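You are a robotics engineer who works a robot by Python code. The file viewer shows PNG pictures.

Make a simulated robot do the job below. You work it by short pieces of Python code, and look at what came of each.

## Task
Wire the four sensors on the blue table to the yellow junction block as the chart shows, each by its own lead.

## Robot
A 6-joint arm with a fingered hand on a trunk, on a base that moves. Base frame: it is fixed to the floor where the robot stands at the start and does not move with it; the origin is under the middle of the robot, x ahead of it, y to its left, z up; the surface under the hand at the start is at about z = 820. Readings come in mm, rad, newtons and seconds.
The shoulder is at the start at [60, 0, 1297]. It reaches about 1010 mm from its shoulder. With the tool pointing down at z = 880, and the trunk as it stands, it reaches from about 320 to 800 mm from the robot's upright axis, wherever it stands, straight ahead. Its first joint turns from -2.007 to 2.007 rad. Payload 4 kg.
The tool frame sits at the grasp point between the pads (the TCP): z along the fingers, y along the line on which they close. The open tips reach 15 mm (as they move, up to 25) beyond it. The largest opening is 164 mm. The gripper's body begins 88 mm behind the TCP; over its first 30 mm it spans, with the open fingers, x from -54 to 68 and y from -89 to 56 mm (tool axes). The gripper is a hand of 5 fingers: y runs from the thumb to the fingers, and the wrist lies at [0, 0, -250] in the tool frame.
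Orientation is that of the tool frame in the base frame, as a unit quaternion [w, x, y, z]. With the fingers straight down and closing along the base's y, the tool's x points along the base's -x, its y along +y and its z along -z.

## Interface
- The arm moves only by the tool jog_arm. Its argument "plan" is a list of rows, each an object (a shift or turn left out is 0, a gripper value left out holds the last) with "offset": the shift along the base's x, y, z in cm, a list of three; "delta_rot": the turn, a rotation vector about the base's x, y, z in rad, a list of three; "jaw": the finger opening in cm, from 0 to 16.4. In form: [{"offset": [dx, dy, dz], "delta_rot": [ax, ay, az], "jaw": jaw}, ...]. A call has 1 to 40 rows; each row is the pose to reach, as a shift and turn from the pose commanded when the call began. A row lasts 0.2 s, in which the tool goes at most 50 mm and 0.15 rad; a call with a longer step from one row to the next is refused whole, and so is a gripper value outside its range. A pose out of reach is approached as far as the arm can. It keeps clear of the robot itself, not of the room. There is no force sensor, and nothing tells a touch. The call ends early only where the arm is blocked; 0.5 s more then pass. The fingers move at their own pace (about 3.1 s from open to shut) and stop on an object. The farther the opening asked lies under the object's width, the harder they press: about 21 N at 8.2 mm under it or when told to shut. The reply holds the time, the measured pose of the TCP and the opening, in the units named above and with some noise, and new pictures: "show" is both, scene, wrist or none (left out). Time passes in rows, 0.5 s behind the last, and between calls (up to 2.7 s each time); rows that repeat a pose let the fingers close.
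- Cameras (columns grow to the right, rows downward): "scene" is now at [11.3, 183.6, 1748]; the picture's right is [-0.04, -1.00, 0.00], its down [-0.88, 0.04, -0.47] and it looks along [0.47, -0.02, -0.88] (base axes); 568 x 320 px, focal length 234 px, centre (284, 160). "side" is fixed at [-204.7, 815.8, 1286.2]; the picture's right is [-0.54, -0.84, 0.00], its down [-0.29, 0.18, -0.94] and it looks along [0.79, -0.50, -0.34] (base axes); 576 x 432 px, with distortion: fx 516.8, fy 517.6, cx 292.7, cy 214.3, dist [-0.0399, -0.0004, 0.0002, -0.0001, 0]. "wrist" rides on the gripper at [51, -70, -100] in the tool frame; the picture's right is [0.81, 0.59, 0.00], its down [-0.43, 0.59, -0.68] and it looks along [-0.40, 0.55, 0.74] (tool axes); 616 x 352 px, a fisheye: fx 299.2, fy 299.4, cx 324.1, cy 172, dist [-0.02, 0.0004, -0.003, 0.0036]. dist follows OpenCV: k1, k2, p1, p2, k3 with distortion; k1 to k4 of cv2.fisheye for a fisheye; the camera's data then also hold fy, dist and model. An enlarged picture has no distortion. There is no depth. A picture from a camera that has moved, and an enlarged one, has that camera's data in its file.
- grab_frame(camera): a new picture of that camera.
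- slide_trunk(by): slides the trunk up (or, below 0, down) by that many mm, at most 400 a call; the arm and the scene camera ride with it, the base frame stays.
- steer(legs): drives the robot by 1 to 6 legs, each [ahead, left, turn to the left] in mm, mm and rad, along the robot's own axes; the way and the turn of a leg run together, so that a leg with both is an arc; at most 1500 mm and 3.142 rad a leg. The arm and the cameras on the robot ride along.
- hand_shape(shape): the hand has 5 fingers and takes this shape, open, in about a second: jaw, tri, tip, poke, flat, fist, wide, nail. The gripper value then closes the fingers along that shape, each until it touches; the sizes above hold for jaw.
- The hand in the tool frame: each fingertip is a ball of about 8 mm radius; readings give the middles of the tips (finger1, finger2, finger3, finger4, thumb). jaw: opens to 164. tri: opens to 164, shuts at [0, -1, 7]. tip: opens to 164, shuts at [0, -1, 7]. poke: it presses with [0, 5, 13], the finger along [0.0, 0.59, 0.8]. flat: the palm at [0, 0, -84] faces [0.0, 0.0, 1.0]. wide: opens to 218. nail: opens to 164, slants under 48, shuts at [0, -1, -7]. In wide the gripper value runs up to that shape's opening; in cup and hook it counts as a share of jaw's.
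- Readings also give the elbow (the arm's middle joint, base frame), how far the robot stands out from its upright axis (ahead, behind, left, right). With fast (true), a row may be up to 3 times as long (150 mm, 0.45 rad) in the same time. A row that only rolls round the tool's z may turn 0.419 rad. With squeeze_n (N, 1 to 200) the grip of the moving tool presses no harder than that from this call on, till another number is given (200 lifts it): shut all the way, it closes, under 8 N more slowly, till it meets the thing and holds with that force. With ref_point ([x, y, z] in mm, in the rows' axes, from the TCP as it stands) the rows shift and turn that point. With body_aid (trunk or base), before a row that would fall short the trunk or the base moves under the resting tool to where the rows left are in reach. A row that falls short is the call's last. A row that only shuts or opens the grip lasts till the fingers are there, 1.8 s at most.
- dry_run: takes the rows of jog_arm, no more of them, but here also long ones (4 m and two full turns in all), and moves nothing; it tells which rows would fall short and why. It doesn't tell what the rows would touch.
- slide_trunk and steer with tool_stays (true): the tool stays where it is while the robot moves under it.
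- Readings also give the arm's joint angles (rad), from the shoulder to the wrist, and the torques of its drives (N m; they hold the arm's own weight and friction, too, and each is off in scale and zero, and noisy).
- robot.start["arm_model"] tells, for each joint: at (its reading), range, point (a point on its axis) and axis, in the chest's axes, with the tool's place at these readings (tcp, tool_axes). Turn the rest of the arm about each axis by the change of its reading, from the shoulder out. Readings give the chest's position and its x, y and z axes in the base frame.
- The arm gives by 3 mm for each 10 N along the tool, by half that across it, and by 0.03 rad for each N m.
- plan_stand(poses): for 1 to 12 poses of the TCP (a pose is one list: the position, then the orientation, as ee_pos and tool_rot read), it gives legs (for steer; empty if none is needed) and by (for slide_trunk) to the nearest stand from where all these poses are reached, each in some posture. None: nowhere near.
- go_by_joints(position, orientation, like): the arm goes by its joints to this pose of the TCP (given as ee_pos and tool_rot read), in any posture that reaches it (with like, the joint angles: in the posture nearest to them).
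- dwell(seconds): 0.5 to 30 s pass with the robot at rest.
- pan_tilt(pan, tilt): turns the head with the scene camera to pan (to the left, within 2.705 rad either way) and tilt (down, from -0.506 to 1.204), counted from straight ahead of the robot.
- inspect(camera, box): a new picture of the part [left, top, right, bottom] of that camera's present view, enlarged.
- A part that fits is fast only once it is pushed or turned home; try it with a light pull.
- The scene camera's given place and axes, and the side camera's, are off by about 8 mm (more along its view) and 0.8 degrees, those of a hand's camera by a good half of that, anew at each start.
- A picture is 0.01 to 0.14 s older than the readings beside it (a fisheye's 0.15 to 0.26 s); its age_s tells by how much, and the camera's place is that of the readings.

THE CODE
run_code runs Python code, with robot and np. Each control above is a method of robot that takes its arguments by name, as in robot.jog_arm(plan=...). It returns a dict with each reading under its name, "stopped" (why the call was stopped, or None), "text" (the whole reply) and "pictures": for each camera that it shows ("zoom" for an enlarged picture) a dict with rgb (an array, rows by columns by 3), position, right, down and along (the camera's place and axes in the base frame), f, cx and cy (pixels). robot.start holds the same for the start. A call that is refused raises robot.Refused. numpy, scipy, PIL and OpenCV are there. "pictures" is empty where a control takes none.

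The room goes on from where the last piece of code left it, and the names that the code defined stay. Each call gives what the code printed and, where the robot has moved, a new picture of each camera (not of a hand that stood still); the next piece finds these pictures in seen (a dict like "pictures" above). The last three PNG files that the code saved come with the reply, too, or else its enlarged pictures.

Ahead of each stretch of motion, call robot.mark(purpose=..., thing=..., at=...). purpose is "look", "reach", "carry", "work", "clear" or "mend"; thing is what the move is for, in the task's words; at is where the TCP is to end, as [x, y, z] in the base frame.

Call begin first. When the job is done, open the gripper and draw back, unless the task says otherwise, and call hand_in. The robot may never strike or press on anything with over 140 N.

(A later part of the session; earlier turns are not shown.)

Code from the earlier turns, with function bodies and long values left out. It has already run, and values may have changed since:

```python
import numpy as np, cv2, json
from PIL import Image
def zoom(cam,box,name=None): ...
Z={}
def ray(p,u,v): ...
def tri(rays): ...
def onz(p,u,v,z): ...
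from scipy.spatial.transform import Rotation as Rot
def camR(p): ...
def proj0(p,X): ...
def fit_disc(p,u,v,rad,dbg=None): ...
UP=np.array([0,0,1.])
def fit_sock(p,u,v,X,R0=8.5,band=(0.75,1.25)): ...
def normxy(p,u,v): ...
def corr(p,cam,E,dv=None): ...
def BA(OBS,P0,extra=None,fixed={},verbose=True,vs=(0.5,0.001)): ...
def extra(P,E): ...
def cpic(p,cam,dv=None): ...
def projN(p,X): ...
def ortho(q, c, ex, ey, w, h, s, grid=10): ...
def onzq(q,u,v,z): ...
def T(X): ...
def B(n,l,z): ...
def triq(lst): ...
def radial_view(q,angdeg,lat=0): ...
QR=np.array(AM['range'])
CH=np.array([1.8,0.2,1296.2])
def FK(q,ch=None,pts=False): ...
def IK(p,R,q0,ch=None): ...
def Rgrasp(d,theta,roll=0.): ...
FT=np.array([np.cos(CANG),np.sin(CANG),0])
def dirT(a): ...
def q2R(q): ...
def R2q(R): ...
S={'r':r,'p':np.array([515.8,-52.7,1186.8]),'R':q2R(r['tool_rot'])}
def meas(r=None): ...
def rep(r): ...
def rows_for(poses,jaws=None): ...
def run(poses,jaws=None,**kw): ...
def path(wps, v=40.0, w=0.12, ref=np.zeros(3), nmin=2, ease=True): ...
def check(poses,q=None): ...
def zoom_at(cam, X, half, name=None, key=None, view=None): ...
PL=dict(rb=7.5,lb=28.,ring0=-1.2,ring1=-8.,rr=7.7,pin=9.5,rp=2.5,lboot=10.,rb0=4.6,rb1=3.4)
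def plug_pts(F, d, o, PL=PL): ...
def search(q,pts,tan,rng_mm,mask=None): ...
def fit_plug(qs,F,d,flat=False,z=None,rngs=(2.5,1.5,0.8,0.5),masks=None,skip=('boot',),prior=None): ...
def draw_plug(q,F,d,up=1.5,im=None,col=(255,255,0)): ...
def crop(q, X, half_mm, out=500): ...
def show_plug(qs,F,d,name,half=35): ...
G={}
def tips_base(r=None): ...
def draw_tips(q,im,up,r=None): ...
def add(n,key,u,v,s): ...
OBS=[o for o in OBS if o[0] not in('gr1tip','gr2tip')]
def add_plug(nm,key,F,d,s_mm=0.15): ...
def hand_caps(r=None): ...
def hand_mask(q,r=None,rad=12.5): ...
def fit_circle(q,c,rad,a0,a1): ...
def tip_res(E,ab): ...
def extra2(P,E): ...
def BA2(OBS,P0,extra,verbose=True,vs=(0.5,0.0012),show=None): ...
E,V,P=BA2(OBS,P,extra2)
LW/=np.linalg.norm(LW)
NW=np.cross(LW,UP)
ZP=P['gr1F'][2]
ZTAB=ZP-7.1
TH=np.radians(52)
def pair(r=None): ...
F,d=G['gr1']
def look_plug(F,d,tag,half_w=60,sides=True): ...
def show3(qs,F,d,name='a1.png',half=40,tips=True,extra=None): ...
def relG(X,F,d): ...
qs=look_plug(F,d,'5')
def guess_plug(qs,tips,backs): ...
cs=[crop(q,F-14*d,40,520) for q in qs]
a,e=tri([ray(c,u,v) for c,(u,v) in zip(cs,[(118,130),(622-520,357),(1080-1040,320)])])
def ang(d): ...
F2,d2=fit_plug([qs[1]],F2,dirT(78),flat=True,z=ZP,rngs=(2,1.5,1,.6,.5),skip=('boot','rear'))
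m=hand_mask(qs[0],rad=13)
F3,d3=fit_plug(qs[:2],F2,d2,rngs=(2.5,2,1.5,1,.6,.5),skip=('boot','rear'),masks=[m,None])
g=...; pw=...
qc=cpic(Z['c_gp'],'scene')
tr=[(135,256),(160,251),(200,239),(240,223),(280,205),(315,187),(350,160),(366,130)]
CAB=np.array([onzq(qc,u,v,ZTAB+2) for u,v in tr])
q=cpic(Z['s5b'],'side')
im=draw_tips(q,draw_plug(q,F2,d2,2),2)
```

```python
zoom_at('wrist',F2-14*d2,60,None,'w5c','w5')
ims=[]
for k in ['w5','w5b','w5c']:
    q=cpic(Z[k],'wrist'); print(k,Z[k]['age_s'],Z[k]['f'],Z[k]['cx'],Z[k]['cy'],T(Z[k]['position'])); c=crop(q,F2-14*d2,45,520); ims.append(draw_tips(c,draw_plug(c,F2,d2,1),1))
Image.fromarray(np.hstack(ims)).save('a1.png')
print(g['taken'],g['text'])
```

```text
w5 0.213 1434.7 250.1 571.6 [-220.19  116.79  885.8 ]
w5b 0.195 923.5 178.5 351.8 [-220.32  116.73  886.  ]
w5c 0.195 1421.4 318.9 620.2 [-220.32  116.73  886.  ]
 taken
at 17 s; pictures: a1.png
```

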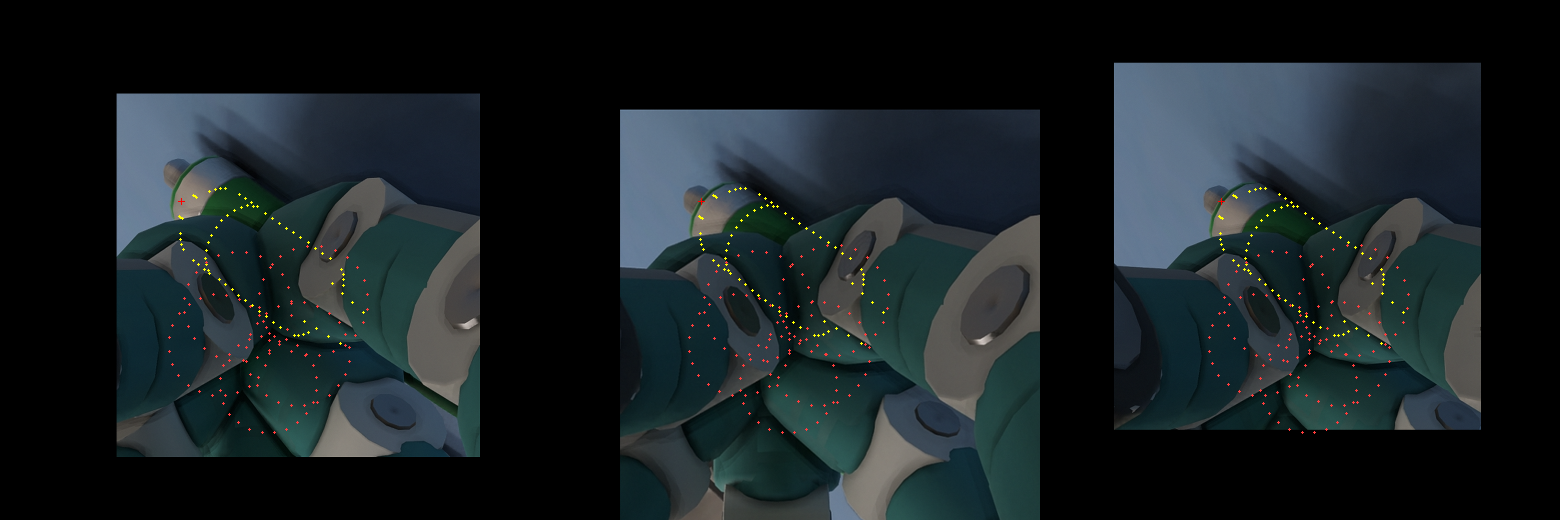

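```python
G['gr1']=(F2,d2)
# refine calibration with the resting wrist view
q=cpic(Z['w5c'],'wrist'); m=hand_mask(q,rad=13.5)
Fw,dw=fit_plug([q],F2,d2,masks=[m],rngs=(2,1.5,1,.5),prior=lambda F,d:np.r_[(d-d2)/0.003,(F[2]-ZP)/0.1]); print(T(Fw),T(F2),relG(Fw,F2,d2))
Image.fromarray(draw_plug(q,Fw,dw,1.3)).save('a1.png')
def nominal_tips(w,z=6.8):
    rr=(w+16)/1.809-2.0*np.clip(w/31,0,1)
    return [[rr*np.cos(a),rr*np.sin(a),z] for a in np.radians([-18,54,126,198,270])]
def fake(p,R,w): return {'ee_pos':p,'tool_rot':R2q(R),'fingertips':nominal_tips(w)}
F,d=G['gr1']
for yaw in (82,88):
    R=Rgrasp(dirT(yaw),TH); fk=fake(np.zeros(3),R,46); ref=pair(fk); X=F-26*d; X[2]=ZTAB+10; fk=fake(X-R@ref,R,46)
    print(yaw,ref@FT,[relG(j,*G['gr2']).round(1).tolist() for j in hand_caps(fk)[1]])
print([relG(X,*G['gr2']).round(1).tolist() for X in CAB[:3]])
```

```text
[-315.36  241.04  827.45] [-315.6   238.83  827.47] [ 2.22 -0.06 -0.01]
82 -26.10946941160762 [[-87.1, -7.2, 54.8], [-54.8, -7.4, 15.3], [-26.7, 7.4, 3.3], [-9.6, 21.2, 2.9]]
88 -26.10946941160762 [[-91.6, 0.6, 54.8], [-59.5, -3.0, 15.3], [-30.0, 8.9, 3.3], [-11.5, 20.8, 2.9]]
[[-40.4, 0.1, -5.1], [-56.8, -5.2, -5.1], [-84.2, -11.1, -5.1]]
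at 17 s; pictures: a1.png
```

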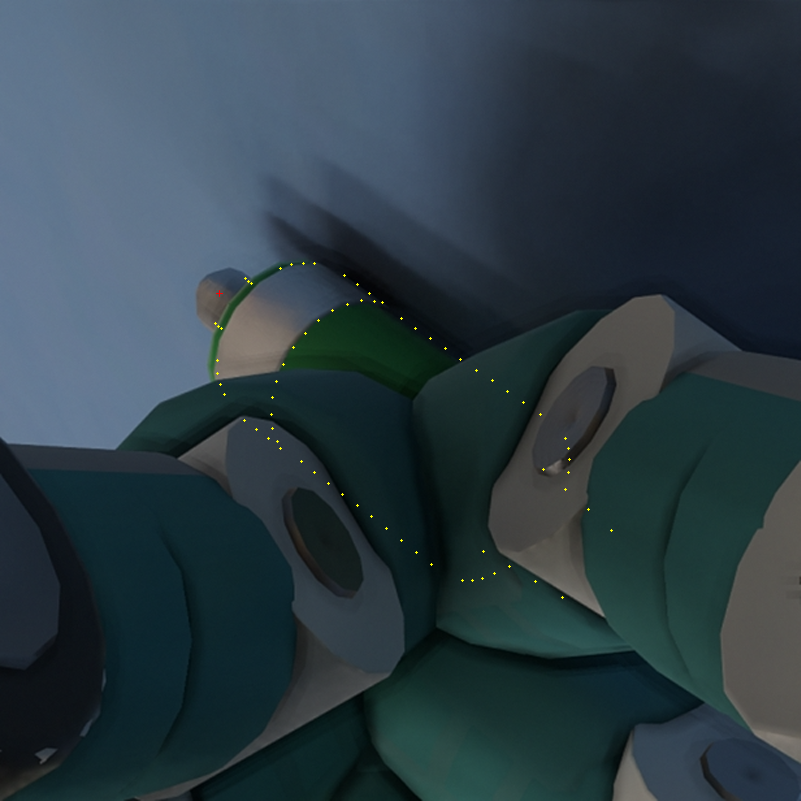

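```python
robot.mark(purpose='mend',thing='green lead plug',at=B(-320,215,850).tolist())
F=(F2+Fw)/2; d=d2; G['gr1']=(F,d)
R=Rgrasp(dirT(90),TH); ref=pair(fake(np.zeros(3),R,44))
X=F-26*d; X[2]=ZTAB+10.5
print(T(X),T(S['p']+S['R']@ref))
p0=S['p']+9*UP
poses=[(S['p']+6*UP,S['R']),(S['p']+13*UP,S['R'])]
Rm=Rot.from_rotvec(0.5*Rot.from_matrix(R@S['R'].T).as_rotvec()).as_matrix()@S['R']
poses+=[(X-14*d+8*UP-Rm@ref,Rm),(X-11*d+6*UP-R@ref,R),(X-8*d+4*UP-R@ref,R),(X-4*d+1.5*UP-R@ref,R),(X-R@ref,R)]
check(poses)
r=run(poses,[1.0,2.2,3.4,4.4,4.4,4.4,4.4])
print([relG(X,F,d) for X in tips_base()])
```

```text
[-318.99  214.17  830.87] [-313.64  188.77  821.38]
7 rows; q min [-0.75  1.16  0.    1.66 -1.61 -0.89 -1.62] max [-0.68  1.21  0.    1.77 -1.36 -0.84 -1.53] step [0.03 0.03 0.   0.06 0.13 0.03 0.05]
t 19.1 stopped None tcp(T) [-318.76  222.14  854.8 ] err [ 0.22 -2.2  -0.12] rot err mrad [-3.04  3.85 -4.17] w 44.9
  q [-0.75  1.18  0.    1.75 -1.36 -0.84 -1.61] tq [  1.1  -20.84   0.48  -4.54   0.13  -1.07  -0.02] chest z 1296.9
  tips f,g,z [[-24.4, 17.3, 6.0], [-25.2, -17.4, 5.5], [9.0, -28.7, 6.5], [29.3, 0.3, 6.0], [9.7, 28.8, 6.2]]
[array([-26.04,  17.51,   4.37]), array([-31.48, -16.71,   4.17]), array([-11.29, -30.66,  30.52]), array([ 4.57, -3.4 , 46.74]), array([-3.57, 26.32, 30.99])]
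at 19 s; pictures: scene, wrist, side
```

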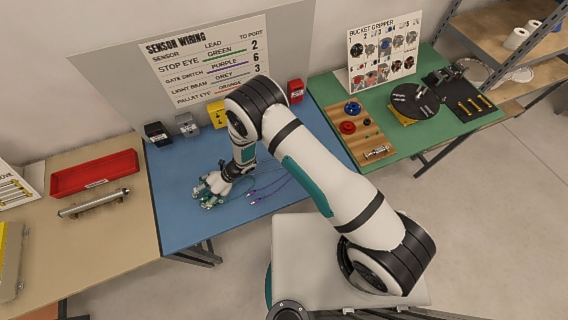

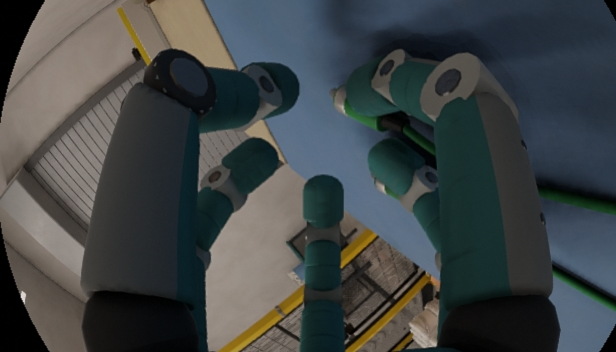

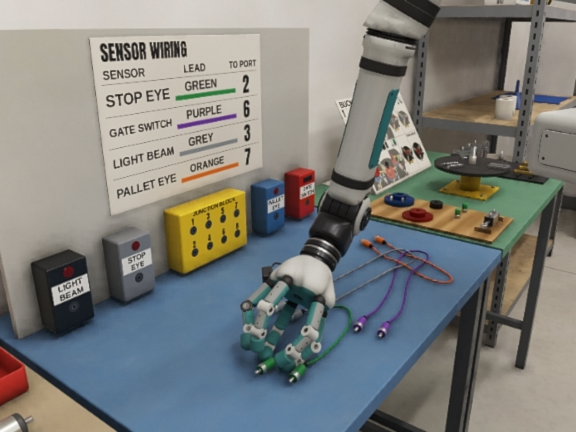

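```python
qs=look_plug(F,d,'6'); show3(qs,F,d)
Z['s6b']=zoom('side',[245,305,341,385],'a2.png')
```

```text
at 19 s; pictures: a1.png, a2.png
```

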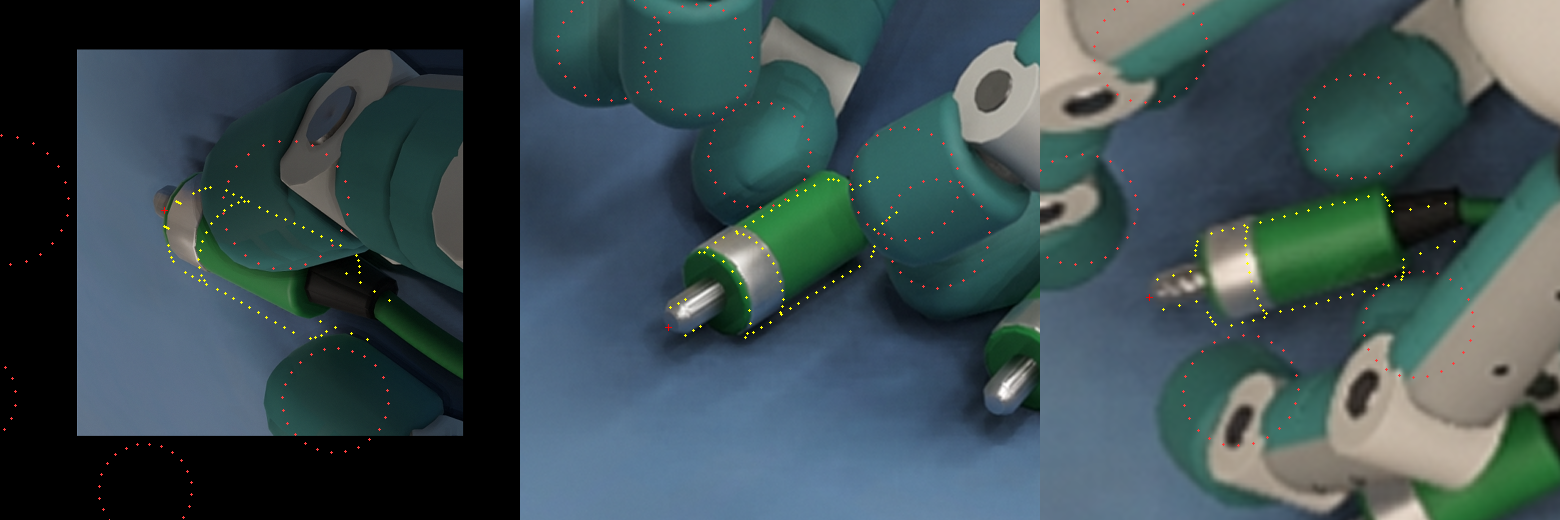

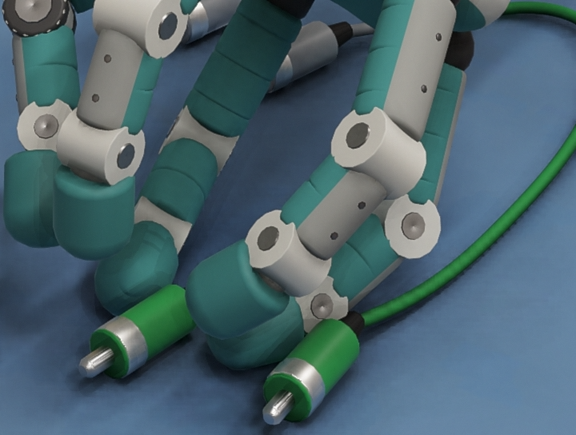

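```python
F,d=fit_plug([qs[1]],F,d,flat=True,z=ZP,rngs=(2,1.5,1,.6,.5),skip=('boot','rear')); F=F+1.0*d; print(T(F),ang(d)); G['gr1']=(F,d)
print([relG(X,F,d) for X in tips_base()])
rt=np.cross(d,UP); R=S['R']
p1=S['p']+5*d+0.5*rt-0.8*UP
poses=[(p1,R),(p1-1.7*UP,R),(p1-3.5*UP,R),(p1-5*UP,R),(p1-5*UP,R)]
r=run(poses,[4.4,4.4,3.6,2.6,2.2])
print([relG(X,F,d) for X in tips_base()])
```

```text
[-314.29  239.51  827.47] [83.97 -0.02]
[array([-26.26,  15.49,   4.37]), array([-30.67, -18.87,   4.18]), array([-10.05, -32.21,  30.52]), array([ 4.99, -4.49, 46.73]), array([-4.05, 24.97, 30.99])]
t 21.2 stopped None tcp(T) [-317.5   227.44  848.1 ] err [ 0.47 -1.82 -1.02] rot err mrad [-4.    2.79  0.48] w 23.4
  q [-0.76  1.19  0.    1.72 -1.36 -0.84 -1.6 ] tq [  1.4  -20.65   0.31  -5.15   0.12  -1.15  -0.06] chest z 1296.8
  tips f,g,z [[-7.3, 5.6, 0.6], [-8.5, -6.5, 2.3], [2.6, -8.7, 0.5], [9.3, 1.7, 1.2], [3.8, 11.8, 2.9]]
[array([-15.79,   4.09,  14.48]), array([-16.48,  -8.03,  12.53]), array([-11.27, -10.81,  22.42]), array([-5.53, -0.89, 27.18]), array([-6.49,  9.32, 21.81])]
at 21 s; pictures: scene, wrist, side
```

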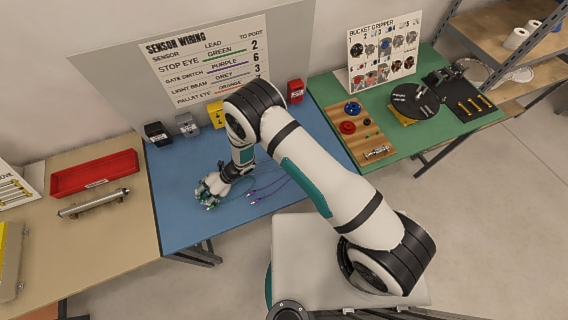

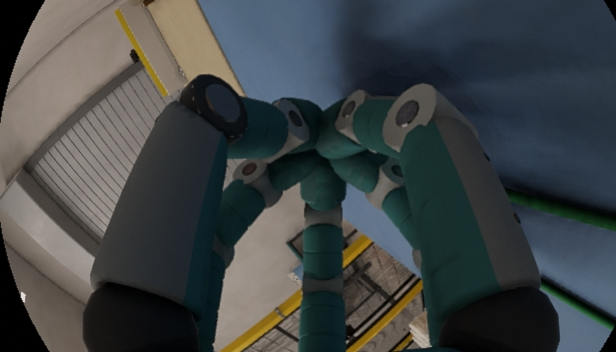

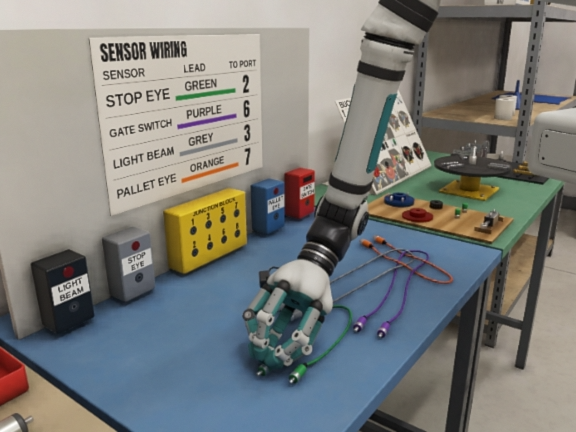

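```python
qs=look_plug(F,d,'7'); show3(qs,F,d)
Z['s7b']=zoom('side',[245,305,341,385],'a2.png')
```

```text
at 22 s; pictures: a1.png, a2.png
```

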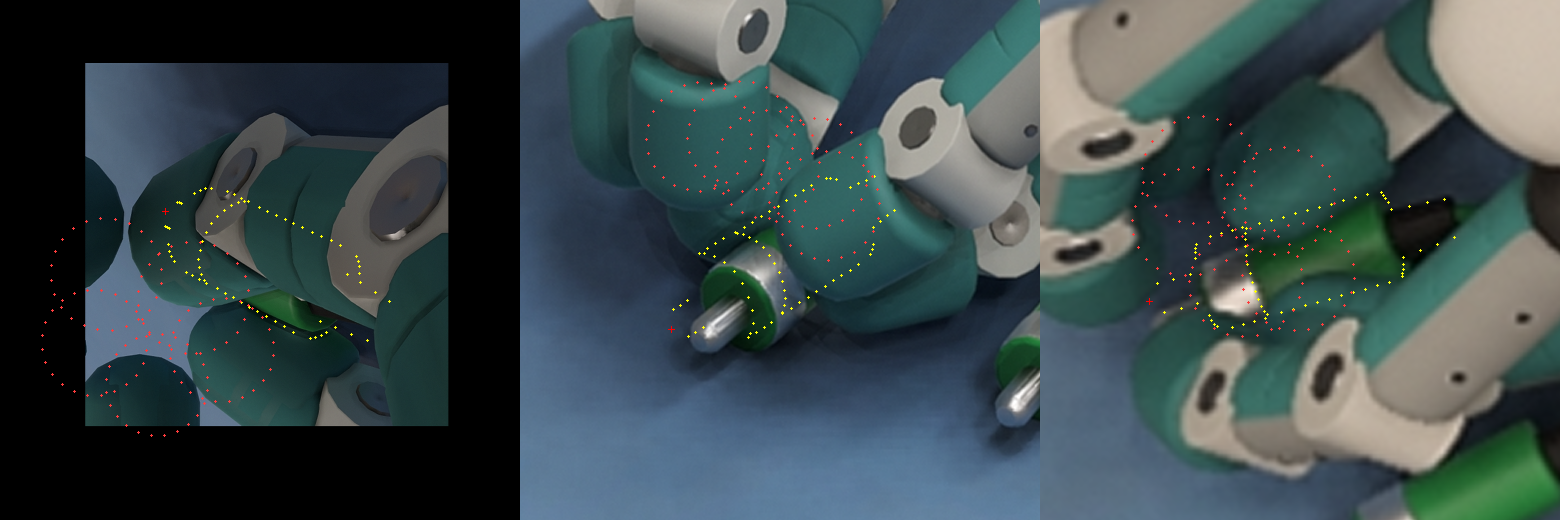

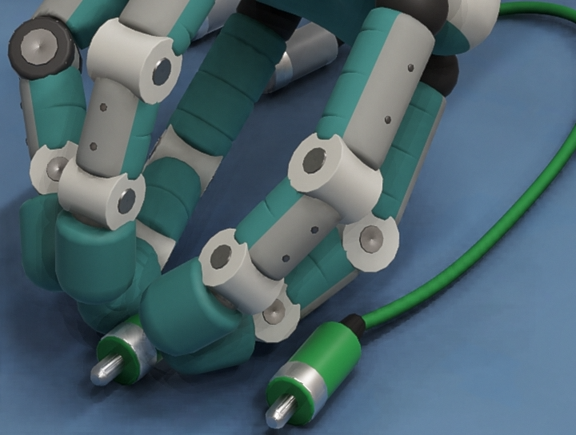

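```python
def Ra(d,tilt=0.,roll=0.):
    # tool y along d; tilt>0 leans the hand back from the plug
    d=np.asarray(d,float);d=d/np.linalg.norm(d);rt=np.cross(d,UP);rt/=np.linalg.norm(rt);u=np.cross(rt,d)
    y=np.cos(tilt)*d+np.sin(tilt)*u; z=np.sin(tilt)*d-np.cos(tilt)*u
    return Rot.from_rotvec(d*roll).as_matrix()@np.array([np.cross(y,z),y,z]).T
pin_a=np.array([0,15,4.])
tests={'gr1':(B(-320,215,829),dirT(92),-4),'gr2':(B(-362,198,829),dirT(98),-4),'gy1':(B(-228,70,829),dirT(80),-4),'pu1':(B(-367,35,829),dirT(100),-4),'pu2':(B(-406,28,829),dirT(100),-4),
'or1':(B(-224,-255,829),dirT(-20),-4),'or2':(B(-237,-293,829),dirT(-20),-4)}
for k in ['beam','stop','p2','p3','p6','p7','pallet','gate']: tests[k]=(P[k]-24*NW,NW,22)
for dz in (-120,-220):
  print('trunk',dz)
  for k,(X,d_,tl) in tests.items():
    R=Ra(d_,np.radians(tl));p=X-R@pin_a
    q,e=IK(p,R,[-0.4,0.6,0,1.6,0,0.8,-1.0 if d_@LW>0.5 else 0],CH+[0,0,dz])
    print(k,q,round(e,2),'OK' if np.all((q>=QR[:,0]-1e-6)&(q<=QR[:,1]+1e-6)) and e<1 else 'LIMIT')
ch=CH+[0,0,-200]
pA,RA_=S['p']+140*UP,S['R']; qA,e=IK(pA,RA_,S['r']['joint angles'],ch); print(qA,e)
R=Ra(dirT(92),np.radians(-4)); p=B(-320,215,930)-R@pin_a; qB,e=IK(p,R,[-0.7,0.5,0,1.7,0,0.9,-1.0],ch); print(qB,e)
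for u in np.linspace(0,1,7): print(T(FK(qA+u*(qB-qA),ch)[0]))
print(check(path([(p,R)]),qA)[-1])
```

```text
trunk -120
gr1 [-1.07  0.85  0.    1.63 -0.08  0.7  -0.83] 0.0 OK
gr2 [-1.1   0.77  0.    1.8  -0.1   0.61 -0.89] 0.0 OK
gy1 [-0.77  0.86  0.    1.62 -0.09  0.7  -0.92] 0.0 OK
pu1 [-0.82  0.62  0.    2.12 -0.16  0.42 -1.14] 0.0 OK
pu2 [-0.85  0.57  0.    2.24 -0.19  0.36 -1.08] 0.0 OK
or1 [-0.17  0.8   0.    1.74  0.02  0.67  0.14] 0.0 OK
or2 [-0.1   0.79  0.    1.75  0.01  0.67  0.07] 0.0 OK
beam [-1.02  1.57  0.    0.21 -0.27  1.    0.75] 19.13 LIMIT
stop [-0.88  1.21  0.    0.89 -0.28  0.73  0.7 ] 0.0 OK
p2 [-0.7   1.03  0.    1.24 -0.25  0.52  0.53] 0.0 OK
p3 [-0.63  0.91  0.    1.33 -0.2   0.54  0.42] 0.0 OK
p6 [-0.57  0.97  0.    1.36 -0.18  0.45  0.35] 0.0 OK
p7 [-0.5   0.87  0.    1.41 -0.11  0.49  0.23] 0.0 OK
pallet [-0.28  0.94  0.    1.41  0.07  0.41 -0.14] 0.0 OK
gate [-0.08  1.    0.    1.3   0.23  0.48 -0.46] 0.0 OK
trunk -220
gr1 [-1.07  0.66  0.    1.66 -0.07  0.86 -0.85] 0.0 OK
gr2 [-1.1   0.57  0.    1.83 -0.08  0.79 -0.92] 0.0 OK
gy1 [-0.77  0.67  0.    1.65 -0.08  0.86 -0.94] 0.0 OK
pu1 [-0.82  0.37  0.    2.15 -0.11  0.64 -1.2 ] 0.0 OK
pu2 [-0.85  0.3   0.    2.27 -0.12  0.6  -1.16] 0.0 OK
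or1 [-0.17  0.6   0.    1.77  0.01  0.84  0.14] 0.0 OK
or2 [-0.1   0.59  0.    1.78  0.01  0.84  0.08] 0.0 OK
beam [-1.02  1.44  0.    0.21 -0.25  1.13  0.72] 16.03 LIMIT
stop [-0.88  1.05  0.    0.92 -0.25  0.85  0.65] 0.0 OK
p2 [-0.7   0.86  0.    1.27 -0.2   0.66  0.47] 0.0 OK
p3 [-0.63  0.76  0.    1.32 -0.16  0.7   0.37] 0.0 OK
p6 [-0.57  0.8   0.    1.38 -0.14  0.59  0.31] 0.0 OK
p7 [-0.5   0.71  0.    1.4  -0.09  0.65  0.2 ] 0.0 OK
pallet [-0.28  0.77  0.    1.43  0.06  0.56 -0.12] 0.0 OK
gate [-0.08  0.83  0.    1.32  0.18  0.63 -0.41] 0.0 OK
[-0.76  0.38  0.    2.01 -1.84 -0.85 -0.89] 4.225889438286685e-13
[-1.07  0.53  0.    1.63 -0.06  1.02 -0.87] 3.2762954831464695e-13
[-317.97  229.26  989.12]
[-228.62  245.3  1001.81]
[-166.69  231.74 1005.29]
[-144.27  204.55  992.64]
[-166.05  182.43  967.34]
[-228.33  179.56  942.35]
[-319.49  200.32  935.04]
BAD [-1.05  0.84  0.    1.86 -3.11 -0.18  1.72] 2.7262378121740216e-13
BAD [-1.06  0.84  0.    1.82 -3.21 -0.27  1.91] 2.834082230858659e-13
BAD [-1.06  0.85  0.    1.78 -3.24 -0.36  2.03] 5.684907087669217e-13
BAD [-1.07  0.85  0.    1.75 -3.25 -0.44  2.11] 4.646212662871207e-13
BAD [-1.07  0.86  0.    1.71 -3.25 -0.51  2.18] 4.041437762327109e-13
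BAD [-1.07  0.87  0.    1.68 -3.24 -0.57  2.23] 2.8806969480279e-13
BAD [-1.07  0.88  0.    1.65 -3.24 -0.63  2.28] 2.795989941775478e-13
BAD [-1.07  0.89  0.    1.63 -3.23 -0.67  2.31] 3.691997465539321e-13
22 rows; q min [-1.07  0.84  0.    1.63 -3.25 -0.82 -1.59] max [-0.76  1.18  0.    1.95 -0.86 -0.08  2.31] step [0.03 0.03 0.   0.04 1.11 0.09 1.22]
[-1.07  0.89  0.    1.63 -3.23 -0.67  2.31]
at 22 s; pictures: none, as the robot has not moved
```

```python
robot.mark(purpose='mend',thing='green lead plug',at=B(-320,200,935).tolist())
poses=path([(S['p']+12*UP,S['R']),(S['p']+140*UP,S['R'])],v=40)
r=run(poses)
r=robot.slide_trunk(by=-200,tool_stays=True); rep(r)
R=Ra(dirT(92),np.radians(-3)); p=B(-320,215,915)-R@pin_a
qB,e=IK(p,R,qB,np.array(r['chest position']))
r=robot.go_by_joints(position=p.tolist(),orientation=R2q(R),like=qB.tolist())
S['p'],S['R']=p,R; rep(r)
r=robot.hand_shape(shape='tri'); rep(r)
```

```text
t 23.1 stopped None tcp(T) [-317.77  229.25  989.2 ] err [ 0.2  -0.01  0.08] rot err mrad [-2.41  3.25 -2.55] w 21.7
  q [-0.76  0.83  0.    1.94 -1.49 -0.81 -1.4 ] tq [  1.77 -18.36   0.24  -6.42   0.14  -1.    -0.04] chest z 1296.1
  tips f,g,z [[-14.3, 11.5, 7.9], [-16.8, -11.4, 7.3], [5.6, -17.6, 7.1], [19.4, 0.0, 5.6], [5.8, 18.7, 5.1]]
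t 26.5 stopped None tcp(T) [-317.23  230.12  989.1 ] err [ 0.74  0.86 -0.02] rot err mrad [-2.62  5.04  0.31] w 21.7
  q [-0.76  0.37  0.    2.01 -1.84 -0.85 -0.89] tq [  1.35 -13.85   0.41  -8.91   0.72  -0.66  -0.09] chest z 1097.4
  tips f,g,z [[-14.3, 11.5, 7.9], [-16.8, -11.4, 7.3], [5.6, -17.6, 7.1], [19.4, 0.0, 5.6], [5.8, 18.7, 5.1]]
t 31.2 stopped None tcp(T) [-319.49  201.12  920.8 ] err [-0.    0.88  1.02] rot err mrad [ 3.2   0.97 -1.78] w 21.7
  q [-1.06  0.54  0.    1.67 -0.05  0.96 -0.88] tq [  1.7  -17.29   0.22  -9.44  -0.14   0.06  -0.11] chest z 1097.6
  tips f,g,z [[-14.3, 11.5, 7.9], [-16.8, -11.4, 7.3], [5.6, -17.6, 7.1], [19.0, 0.0, 7.5], [5.8, 18.7, 5.1]]
t 32.1 stopped None tcp(T) [-319.39  201.09  920.8 ] err [0.09 0.85 1.02] rot err mrad [ 3.59 -0.99 -1.73] w 156.6
  q [-1.06  0.54  0.    1.67 -0.05  0.96 -0.88] tq [  1.36 -18.03   0.04  -9.04  -0.03  -0.05  -0.01] chest z 1097.6
  tips f,g,z [[-91.5, 66.0, -6.7], [-71.5, -51.5, 8.4], [27.5, -83.8, 8.3], [115.2, 0.6, -8.6], [27.7, 84.3, 6.2]]
at 32 s; pictures: scene, wrist, side
```

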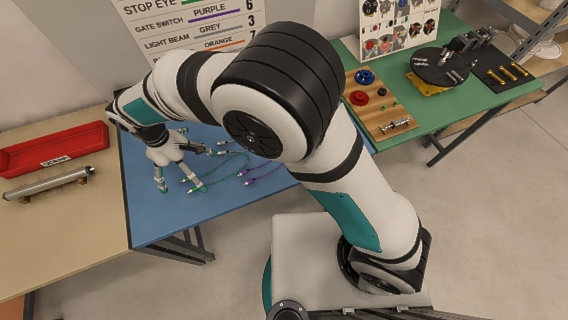

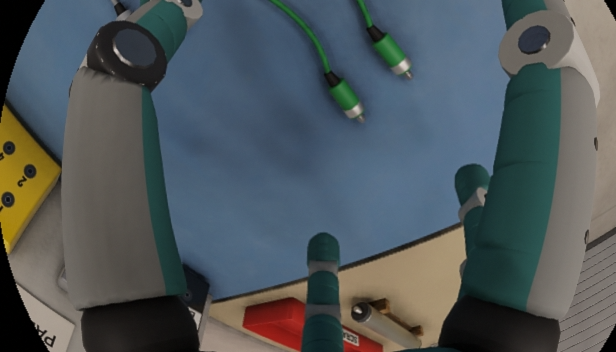

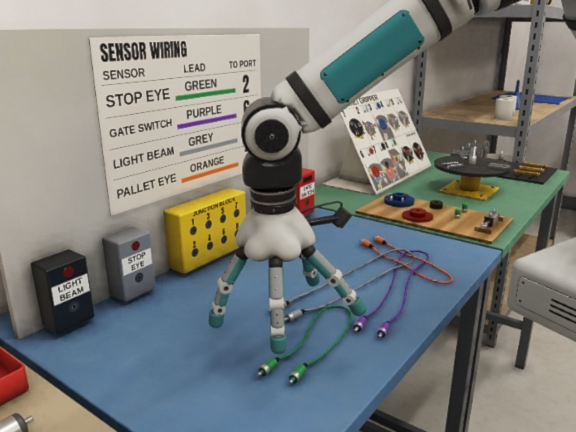

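```python
zoom_at('wrist',(G['gr1'][0]+G['gr2'][0])/2-14*LW,70,None,'w8','w8'); zoom_at('side',(G['gr1'][0]+G['gr2'][0])/2,48,None,'s8')
zoom_at('wrist',(P['p2']+P['p4'])/2,40,'a3.png','w8p','w8')
qw,qs_=cpic(Z['w8'],'wrist'),cpic(Z['s8'],'side')
cur={}
for nm,(u,v) in {'gr1':(361,121),'gr2':(410,78)}.items():
    pw=cpic(robot.grab_frame(camera='wrist')['pictures']['wrist'],'wrist'); d=dirT(92 if nm=='gr1' else 100); F=onzq(pw,u,v,ZP)-8.5*d
    Fw,dw=fit_plug([qw],F,d,flat=True,z=ZP,rngs=(3,2,1.5,1,.5,.4)); Fs,ds=fit_plug([qs_],Fw,dw,flat=True,z=ZP,rngs=(2.5,2,1.5,1,.5,.4))
    print(nm,T(Fw),ang(dw),T(Fs),ang(ds)); cur[nm]=(Fw,dw,Fs,ds)
    Image.fromarray(np.hstack([draw_plug(crop(qw,Fw-14*dw,30,600),Fw,dw,1),draw_plug(crop(qs_,Fs-14*ds,30,600),Fs,ds,1)])).save('a1.png' if nm=='gr1' else 'a2.png')
for k in ['p2','p4']: print(k,projN(cpic(Z['w8p'],'wrist'),P[k]))
```

```text
gr1 [-319.28  238.54  827.47] [90.87 -0.01] [-319.39  238.94  827.46] [90.44  0.14]
gr2 [-364.5   225.68  827.46] [97.55  0.01] [-365.04  226.05  827.47] [97.84  0.01]
p2 [152.4  569.73]
p4 [ 72.76 532.64]
at 32 s; pictures: a3.png, a1.png, a2.png
```

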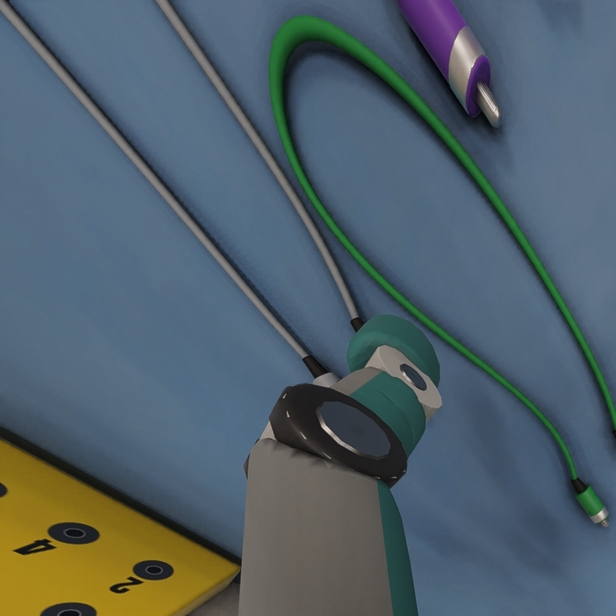

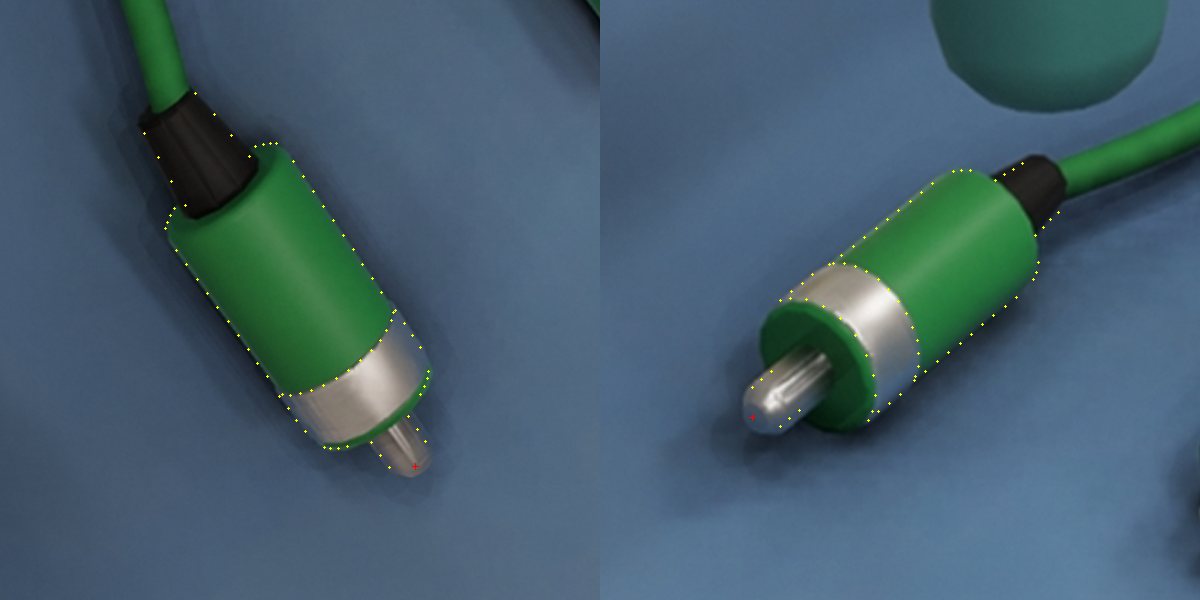

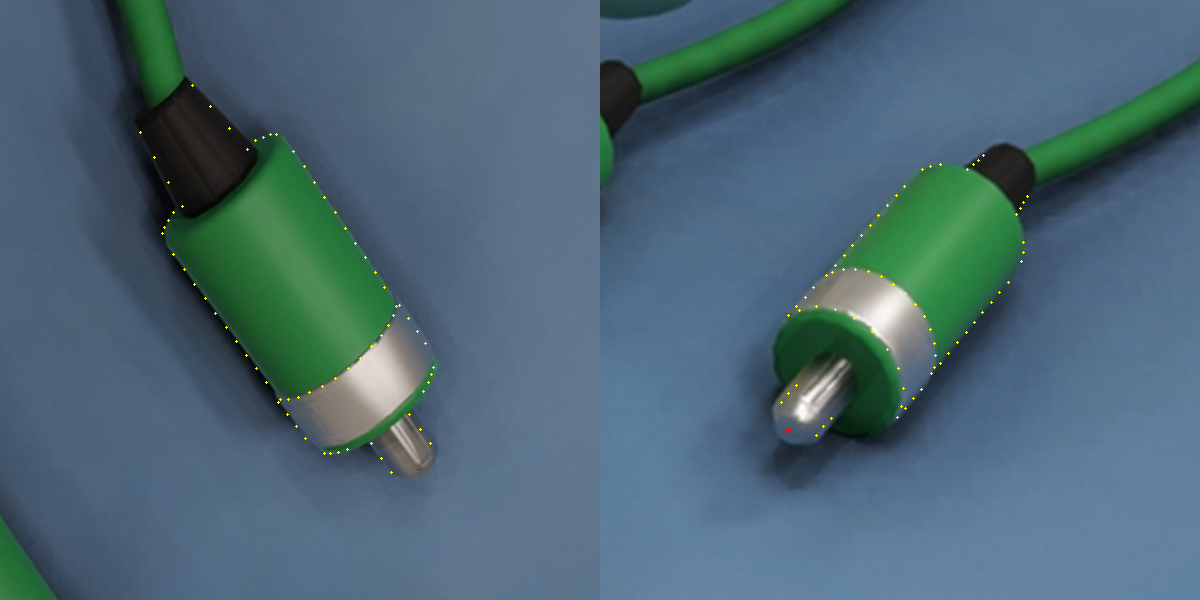

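```python
PL.update(pin=10.,rp=2.5)
for nm in cur:
    Fw,dw,Fs,ds=cur[nm]; add_plug(nm+'b','w8',Fw,dw,0.15); add_plug(nm+'b','s8',Fs,ds,0.15)
for k in ['p2','p4']:
    c,sc,rr=fit_sock(Z['w8p'],*projN(cpic(Z['w8p'],'wrist'),P[k]),P[k],R0=9,band=(0.85,1.15)); print(c,sc,rr); add(k,'w8p',*c,0.4)
OBS=[(o[:5]+(o[5]*3,) if o[2]=='w2_g' else o) for o in OBS]
def extra3(P,E):
    r=extra2(P,E)
    for n in P:
        if n.endswith('F') and n[:-1] not in('gr1','gr2'):
            nm=n[:-1]; r+=[(np.linalg.norm(P[nm+'F']-P[nm+'R'])-28)/0.2,(P[nm+'F'][2]-P[nm+'R'][2])/0.2,(P[nm+'F'][2]-P['gr1F'][2])/0.15]
    return r
E,V,P=BA2(OBS,P,extra3,show=['gr1bF','gr1bR','gr2bF','stop','p2','beam','gate','ab'])
ZP=P['gr1bF'][2]; ZTAB=ZP-7.1
for nm in cur:
    d=P[nm+'bF']-P[nm+'bR']; d[2]=0; G[nm]=(P[nm+'bF'].copy(),d/np.linalg.norm(d))
def pair(r=None):
    ft=np.array((r or S['r'])['fingertips']); return (ft[1]+ft[2])/2
def rep(r):
    S['r']=r; p,R=meas(r)
    print('t',r['time_s'],'stopped',r['stopped'],'tcp(T)',T(p),'err',np.array([(p-S['p'])@v for v in (NW,LW,UP)]),'rot err mrad',1000*Rot.from_matrix(R@S['R'].T).as_rotvec(),'w',r['width'])
    print('  q',np.array(r['joint angles']),'tq',np.array(r['joint torques']),'chest z',r['chest position'][2])
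    print('  tips f2,f3,th',[r['fingertips'][i] for i in (1,2,4)])
def tips3(F,d): print('  rel',[relG(tips_base()[i],F,d).round(1).tolist() for i in (1,2,4)])
F,d=G['gr1']; R=Ra(d,np.radians(-3)); ref=np.array([0,24.6,6.5])
X=F-18.5*d; X[2]=ZTAB+9.5
poses=path([(X+22*UP,R),(X,R)],v=12,ref=ref,nmin=14)
check(poses); r=run(poses,[4.4]*len(poses)); tips3(F,d)
```

```text
[152.75 569.74] 9.282250169775859 0.0827531949043952
[ 73.17 532.82] 9.312448312640067 0.06980799957863766
side [ 6.27 -0.07 -7.67 -1.44  5.04  1.99] sd [1.8  1.68 1.77 1.62 2.26 1.69]
scene [-4.98  0.5   0.09  0.13 -7.35 -6.63] sd [2.21 3.6  1.61 3.44 2.41 2.37]
wrist [-0.22  3.28  7.36 -5.04 -3.19 -1.6 ] sd [0.38 0.73 0.93 2.14 1.51 2.31]
beam [  0.02 330.24 865.68] sd [0.89 1.14 1.22]
gate [  -0.5  -331.2   865.69] sd [1.2  1.18 1.24]
gr1bF [-319.33  238.55  827.47] sd [0.57 0.63 0.97]
gr1bR [-319.01  210.53  827.42] sd [0.55 0.62 0.98]
gr2bF [-364.79  225.69  827.45] sd [0.59 0.6  0.97]
p2 [ -0.11  62.53 865.75] sd [0.71 1.04 1.23]
stop [ -0.1  199.97 865.72] sd [0.78 1.06 1.21]
ab [ 2.97 -0.63  0.  ] sd [0.42 1.08 2.5 ]
scene0 [-0.    0.02 -0.    0.02 -0.    0.07]
w1 [ 0.19  0.08 -0.13 -0.29 -0.12 -0.48]
w2 [-0.1  -0.14  0.02 -0.05  0.06  0.14]
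w8 [-0.03  0.02  0.06  0.12  0.14 -0.16]
wrist0 [-0.02  0.02  0.05  0.18 -0.43  0.25]
rms 0.375321852255176
14 rows; q min [-1.06  0.55  0.    1.67 -0.06  0.81 -0.88] max [-1.05  0.68  0.    1.69 -0.05  0.96 -0.86] step [0.   0.01 0.   0.   0.   0.01 0.  ]
t 35.5 stopped None tcp(T) [-318.7   195.05  836.8 ] err [ 0.15 -0.78 -0.84] rot err mrad [-1.28  3.67  3.3 ] w 43.3
  q [-1.05  0.67  0.    1.69 -0.05  0.81 -0.86] tq [  0.8  -19.26  -0.16  -7.81  -0.09   0.02   0.06] chest z 1097.6
  tips f2,f3,th [[18.3, 23.9, 5.7], [-16.6, 24.3, 6.8], [-0.4, -30.4, 7.2]]
  rel [[-20.0, -18.3, 2.5], [-19.5, 16.6, 1.2], [-74.2, 0.6, 3.7]]
at 35 s; pictures: scene, wrist, side
```

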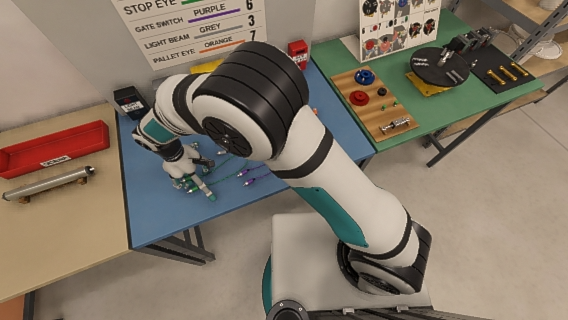

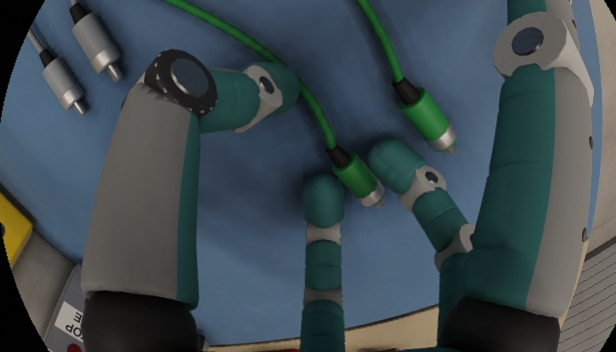

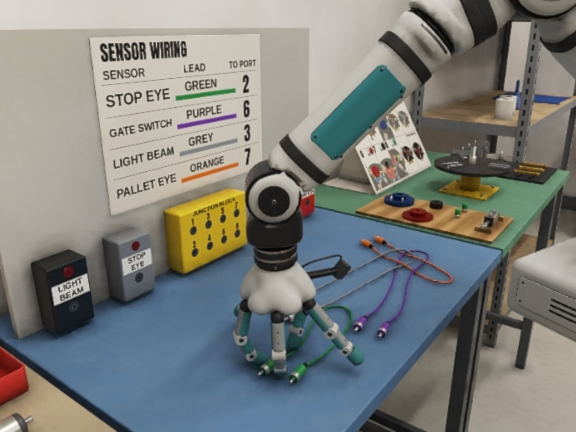

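```python
qs=look_plug(F,d,'9'); show3(qs,F,d)
```

```text
at 35 s; pictures: a1.png
```

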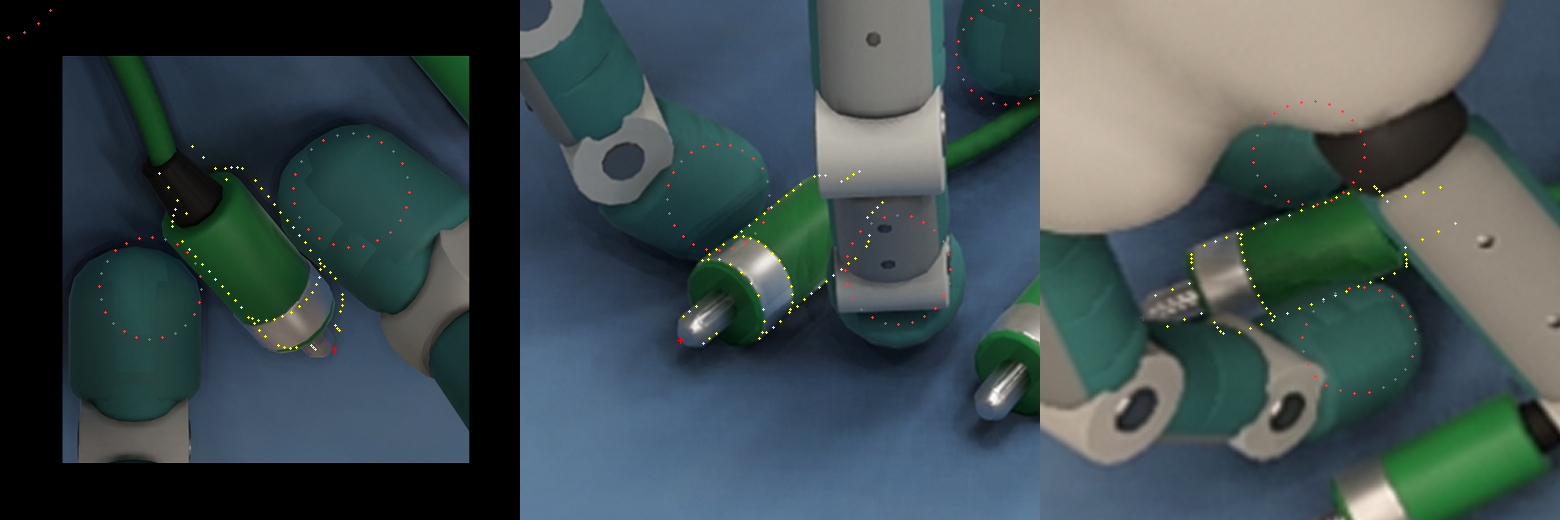

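```python
rt=np.cross(d,UP); p1=S['p']+1.0*rt+0.5*d
r=run([(p1,S['R'])]*4,[3.8,3.3,3.0,3.0]); tips3(F,d)
```

```text
t 37.4 stopped None tcp(T) [-317.83  196.21  838.4 ] err [ 0.03 -0.13  0.76] rot err mrad [-1.28  3.67  3.3 ] w 30.3
  q [-1.05  0.67  0.    1.69 -0.05  0.81 -0.86] tq [  1.84 -19.02   0.2   -8.06  -0.03   0.02  -0.04] chest z 1097.7
  tips f2,f3,th [[13.9, 19.1, 7.4], [-14.1, 18.1, 7.7], [0.2, -23.2, 6.2]]
  rel [[-23.7, -13.0, 2.6], [-24.6, 15.0, 2.2], [-65.8, 0.9, 6.0]]
at 37 s; pictures: scene, wrist, side
```

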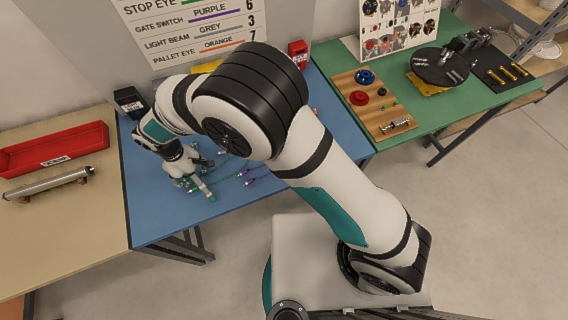

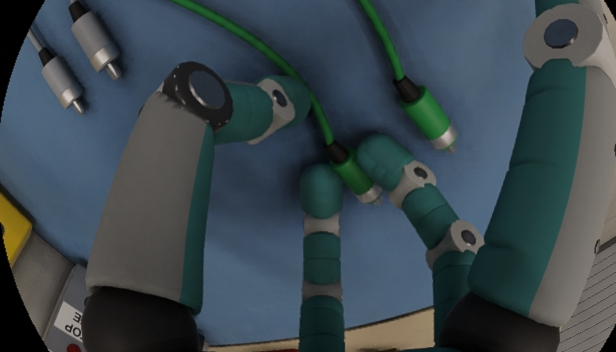

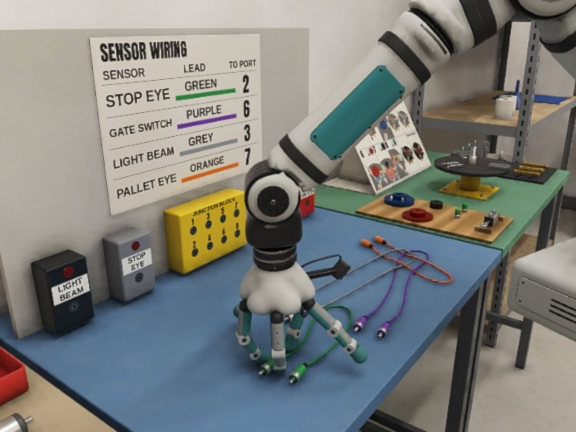

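```python
qs=look_plug(F,d,'10'); show3(qs,F,d)
```

```text
at 37 s; pictures: a1.png
```

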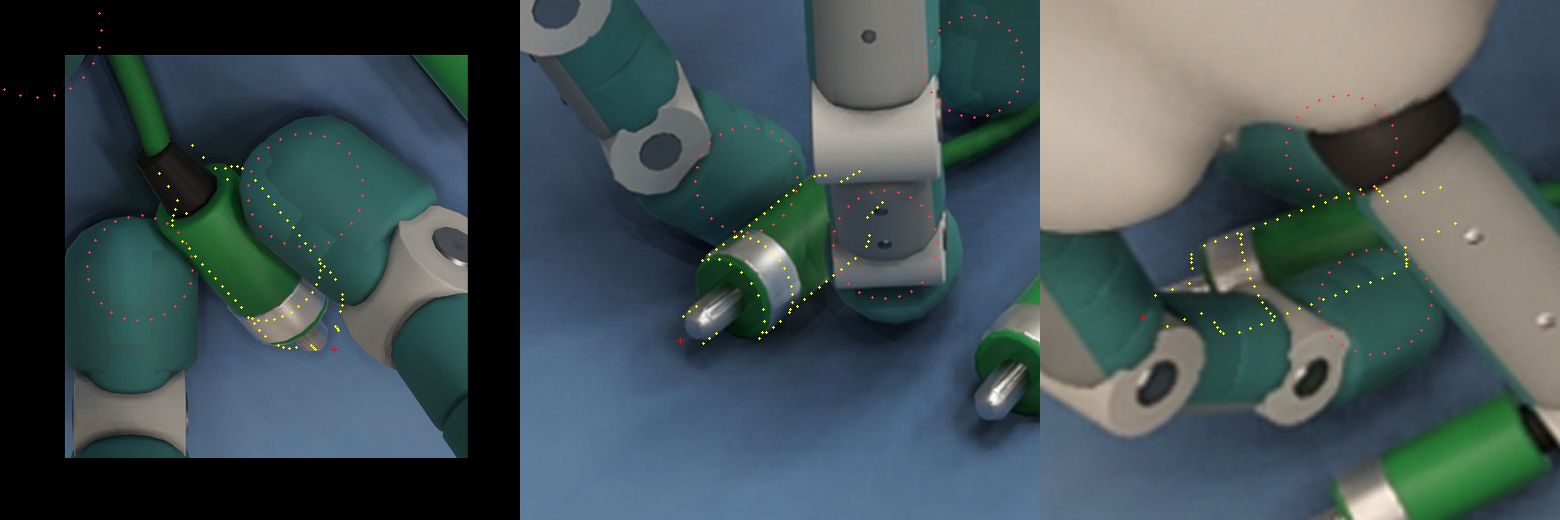

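```python
r=run([(S['p'],S['R'])]*3,[2.5,2.5,2.5]); tips3(F,d)
```

```text
t 39.1 stopped None tcp(T) [-318.15  195.91  837.2 ] err [-0.3  -0.43 -0.44] rot err mrad [-1.28  3.67  3.3 ] w 24.5
  q [-1.05  0.67  0.    1.69 -0.05  0.81 -0.86] tq [  1.34 -17.93  -0.45  -8.16  -0.05  -0.16  -0.01] chest z 1097.7
  tips f2,f3,th [[12.9, 19.0, 7.6], [-12.8, 19.5, 7.7], [-0.1, -21.9, 8.0]]
  rel [[-24.1, -12.3, 1.2], [-23.5, 13.4, 1.0], [-64.9, 0.8, 2.9]]
at 39 s; pictures: scene, wrist, side
```

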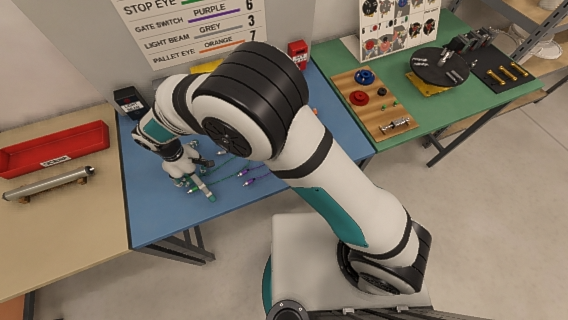

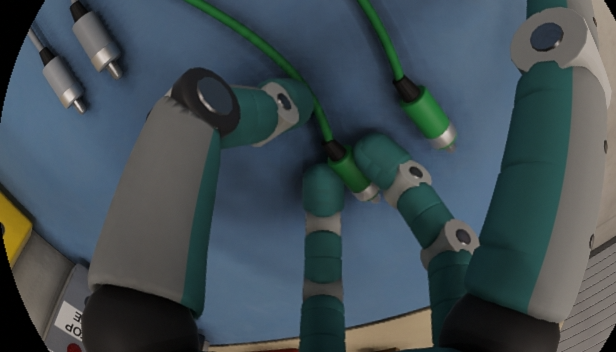

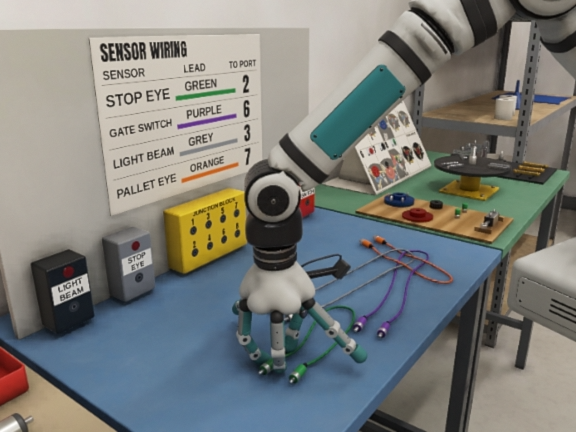

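```python
qs=look_plug(F,d,'11'); show3(qs,F,d)
```

```text
at 39 s; pictures: a1.png
```

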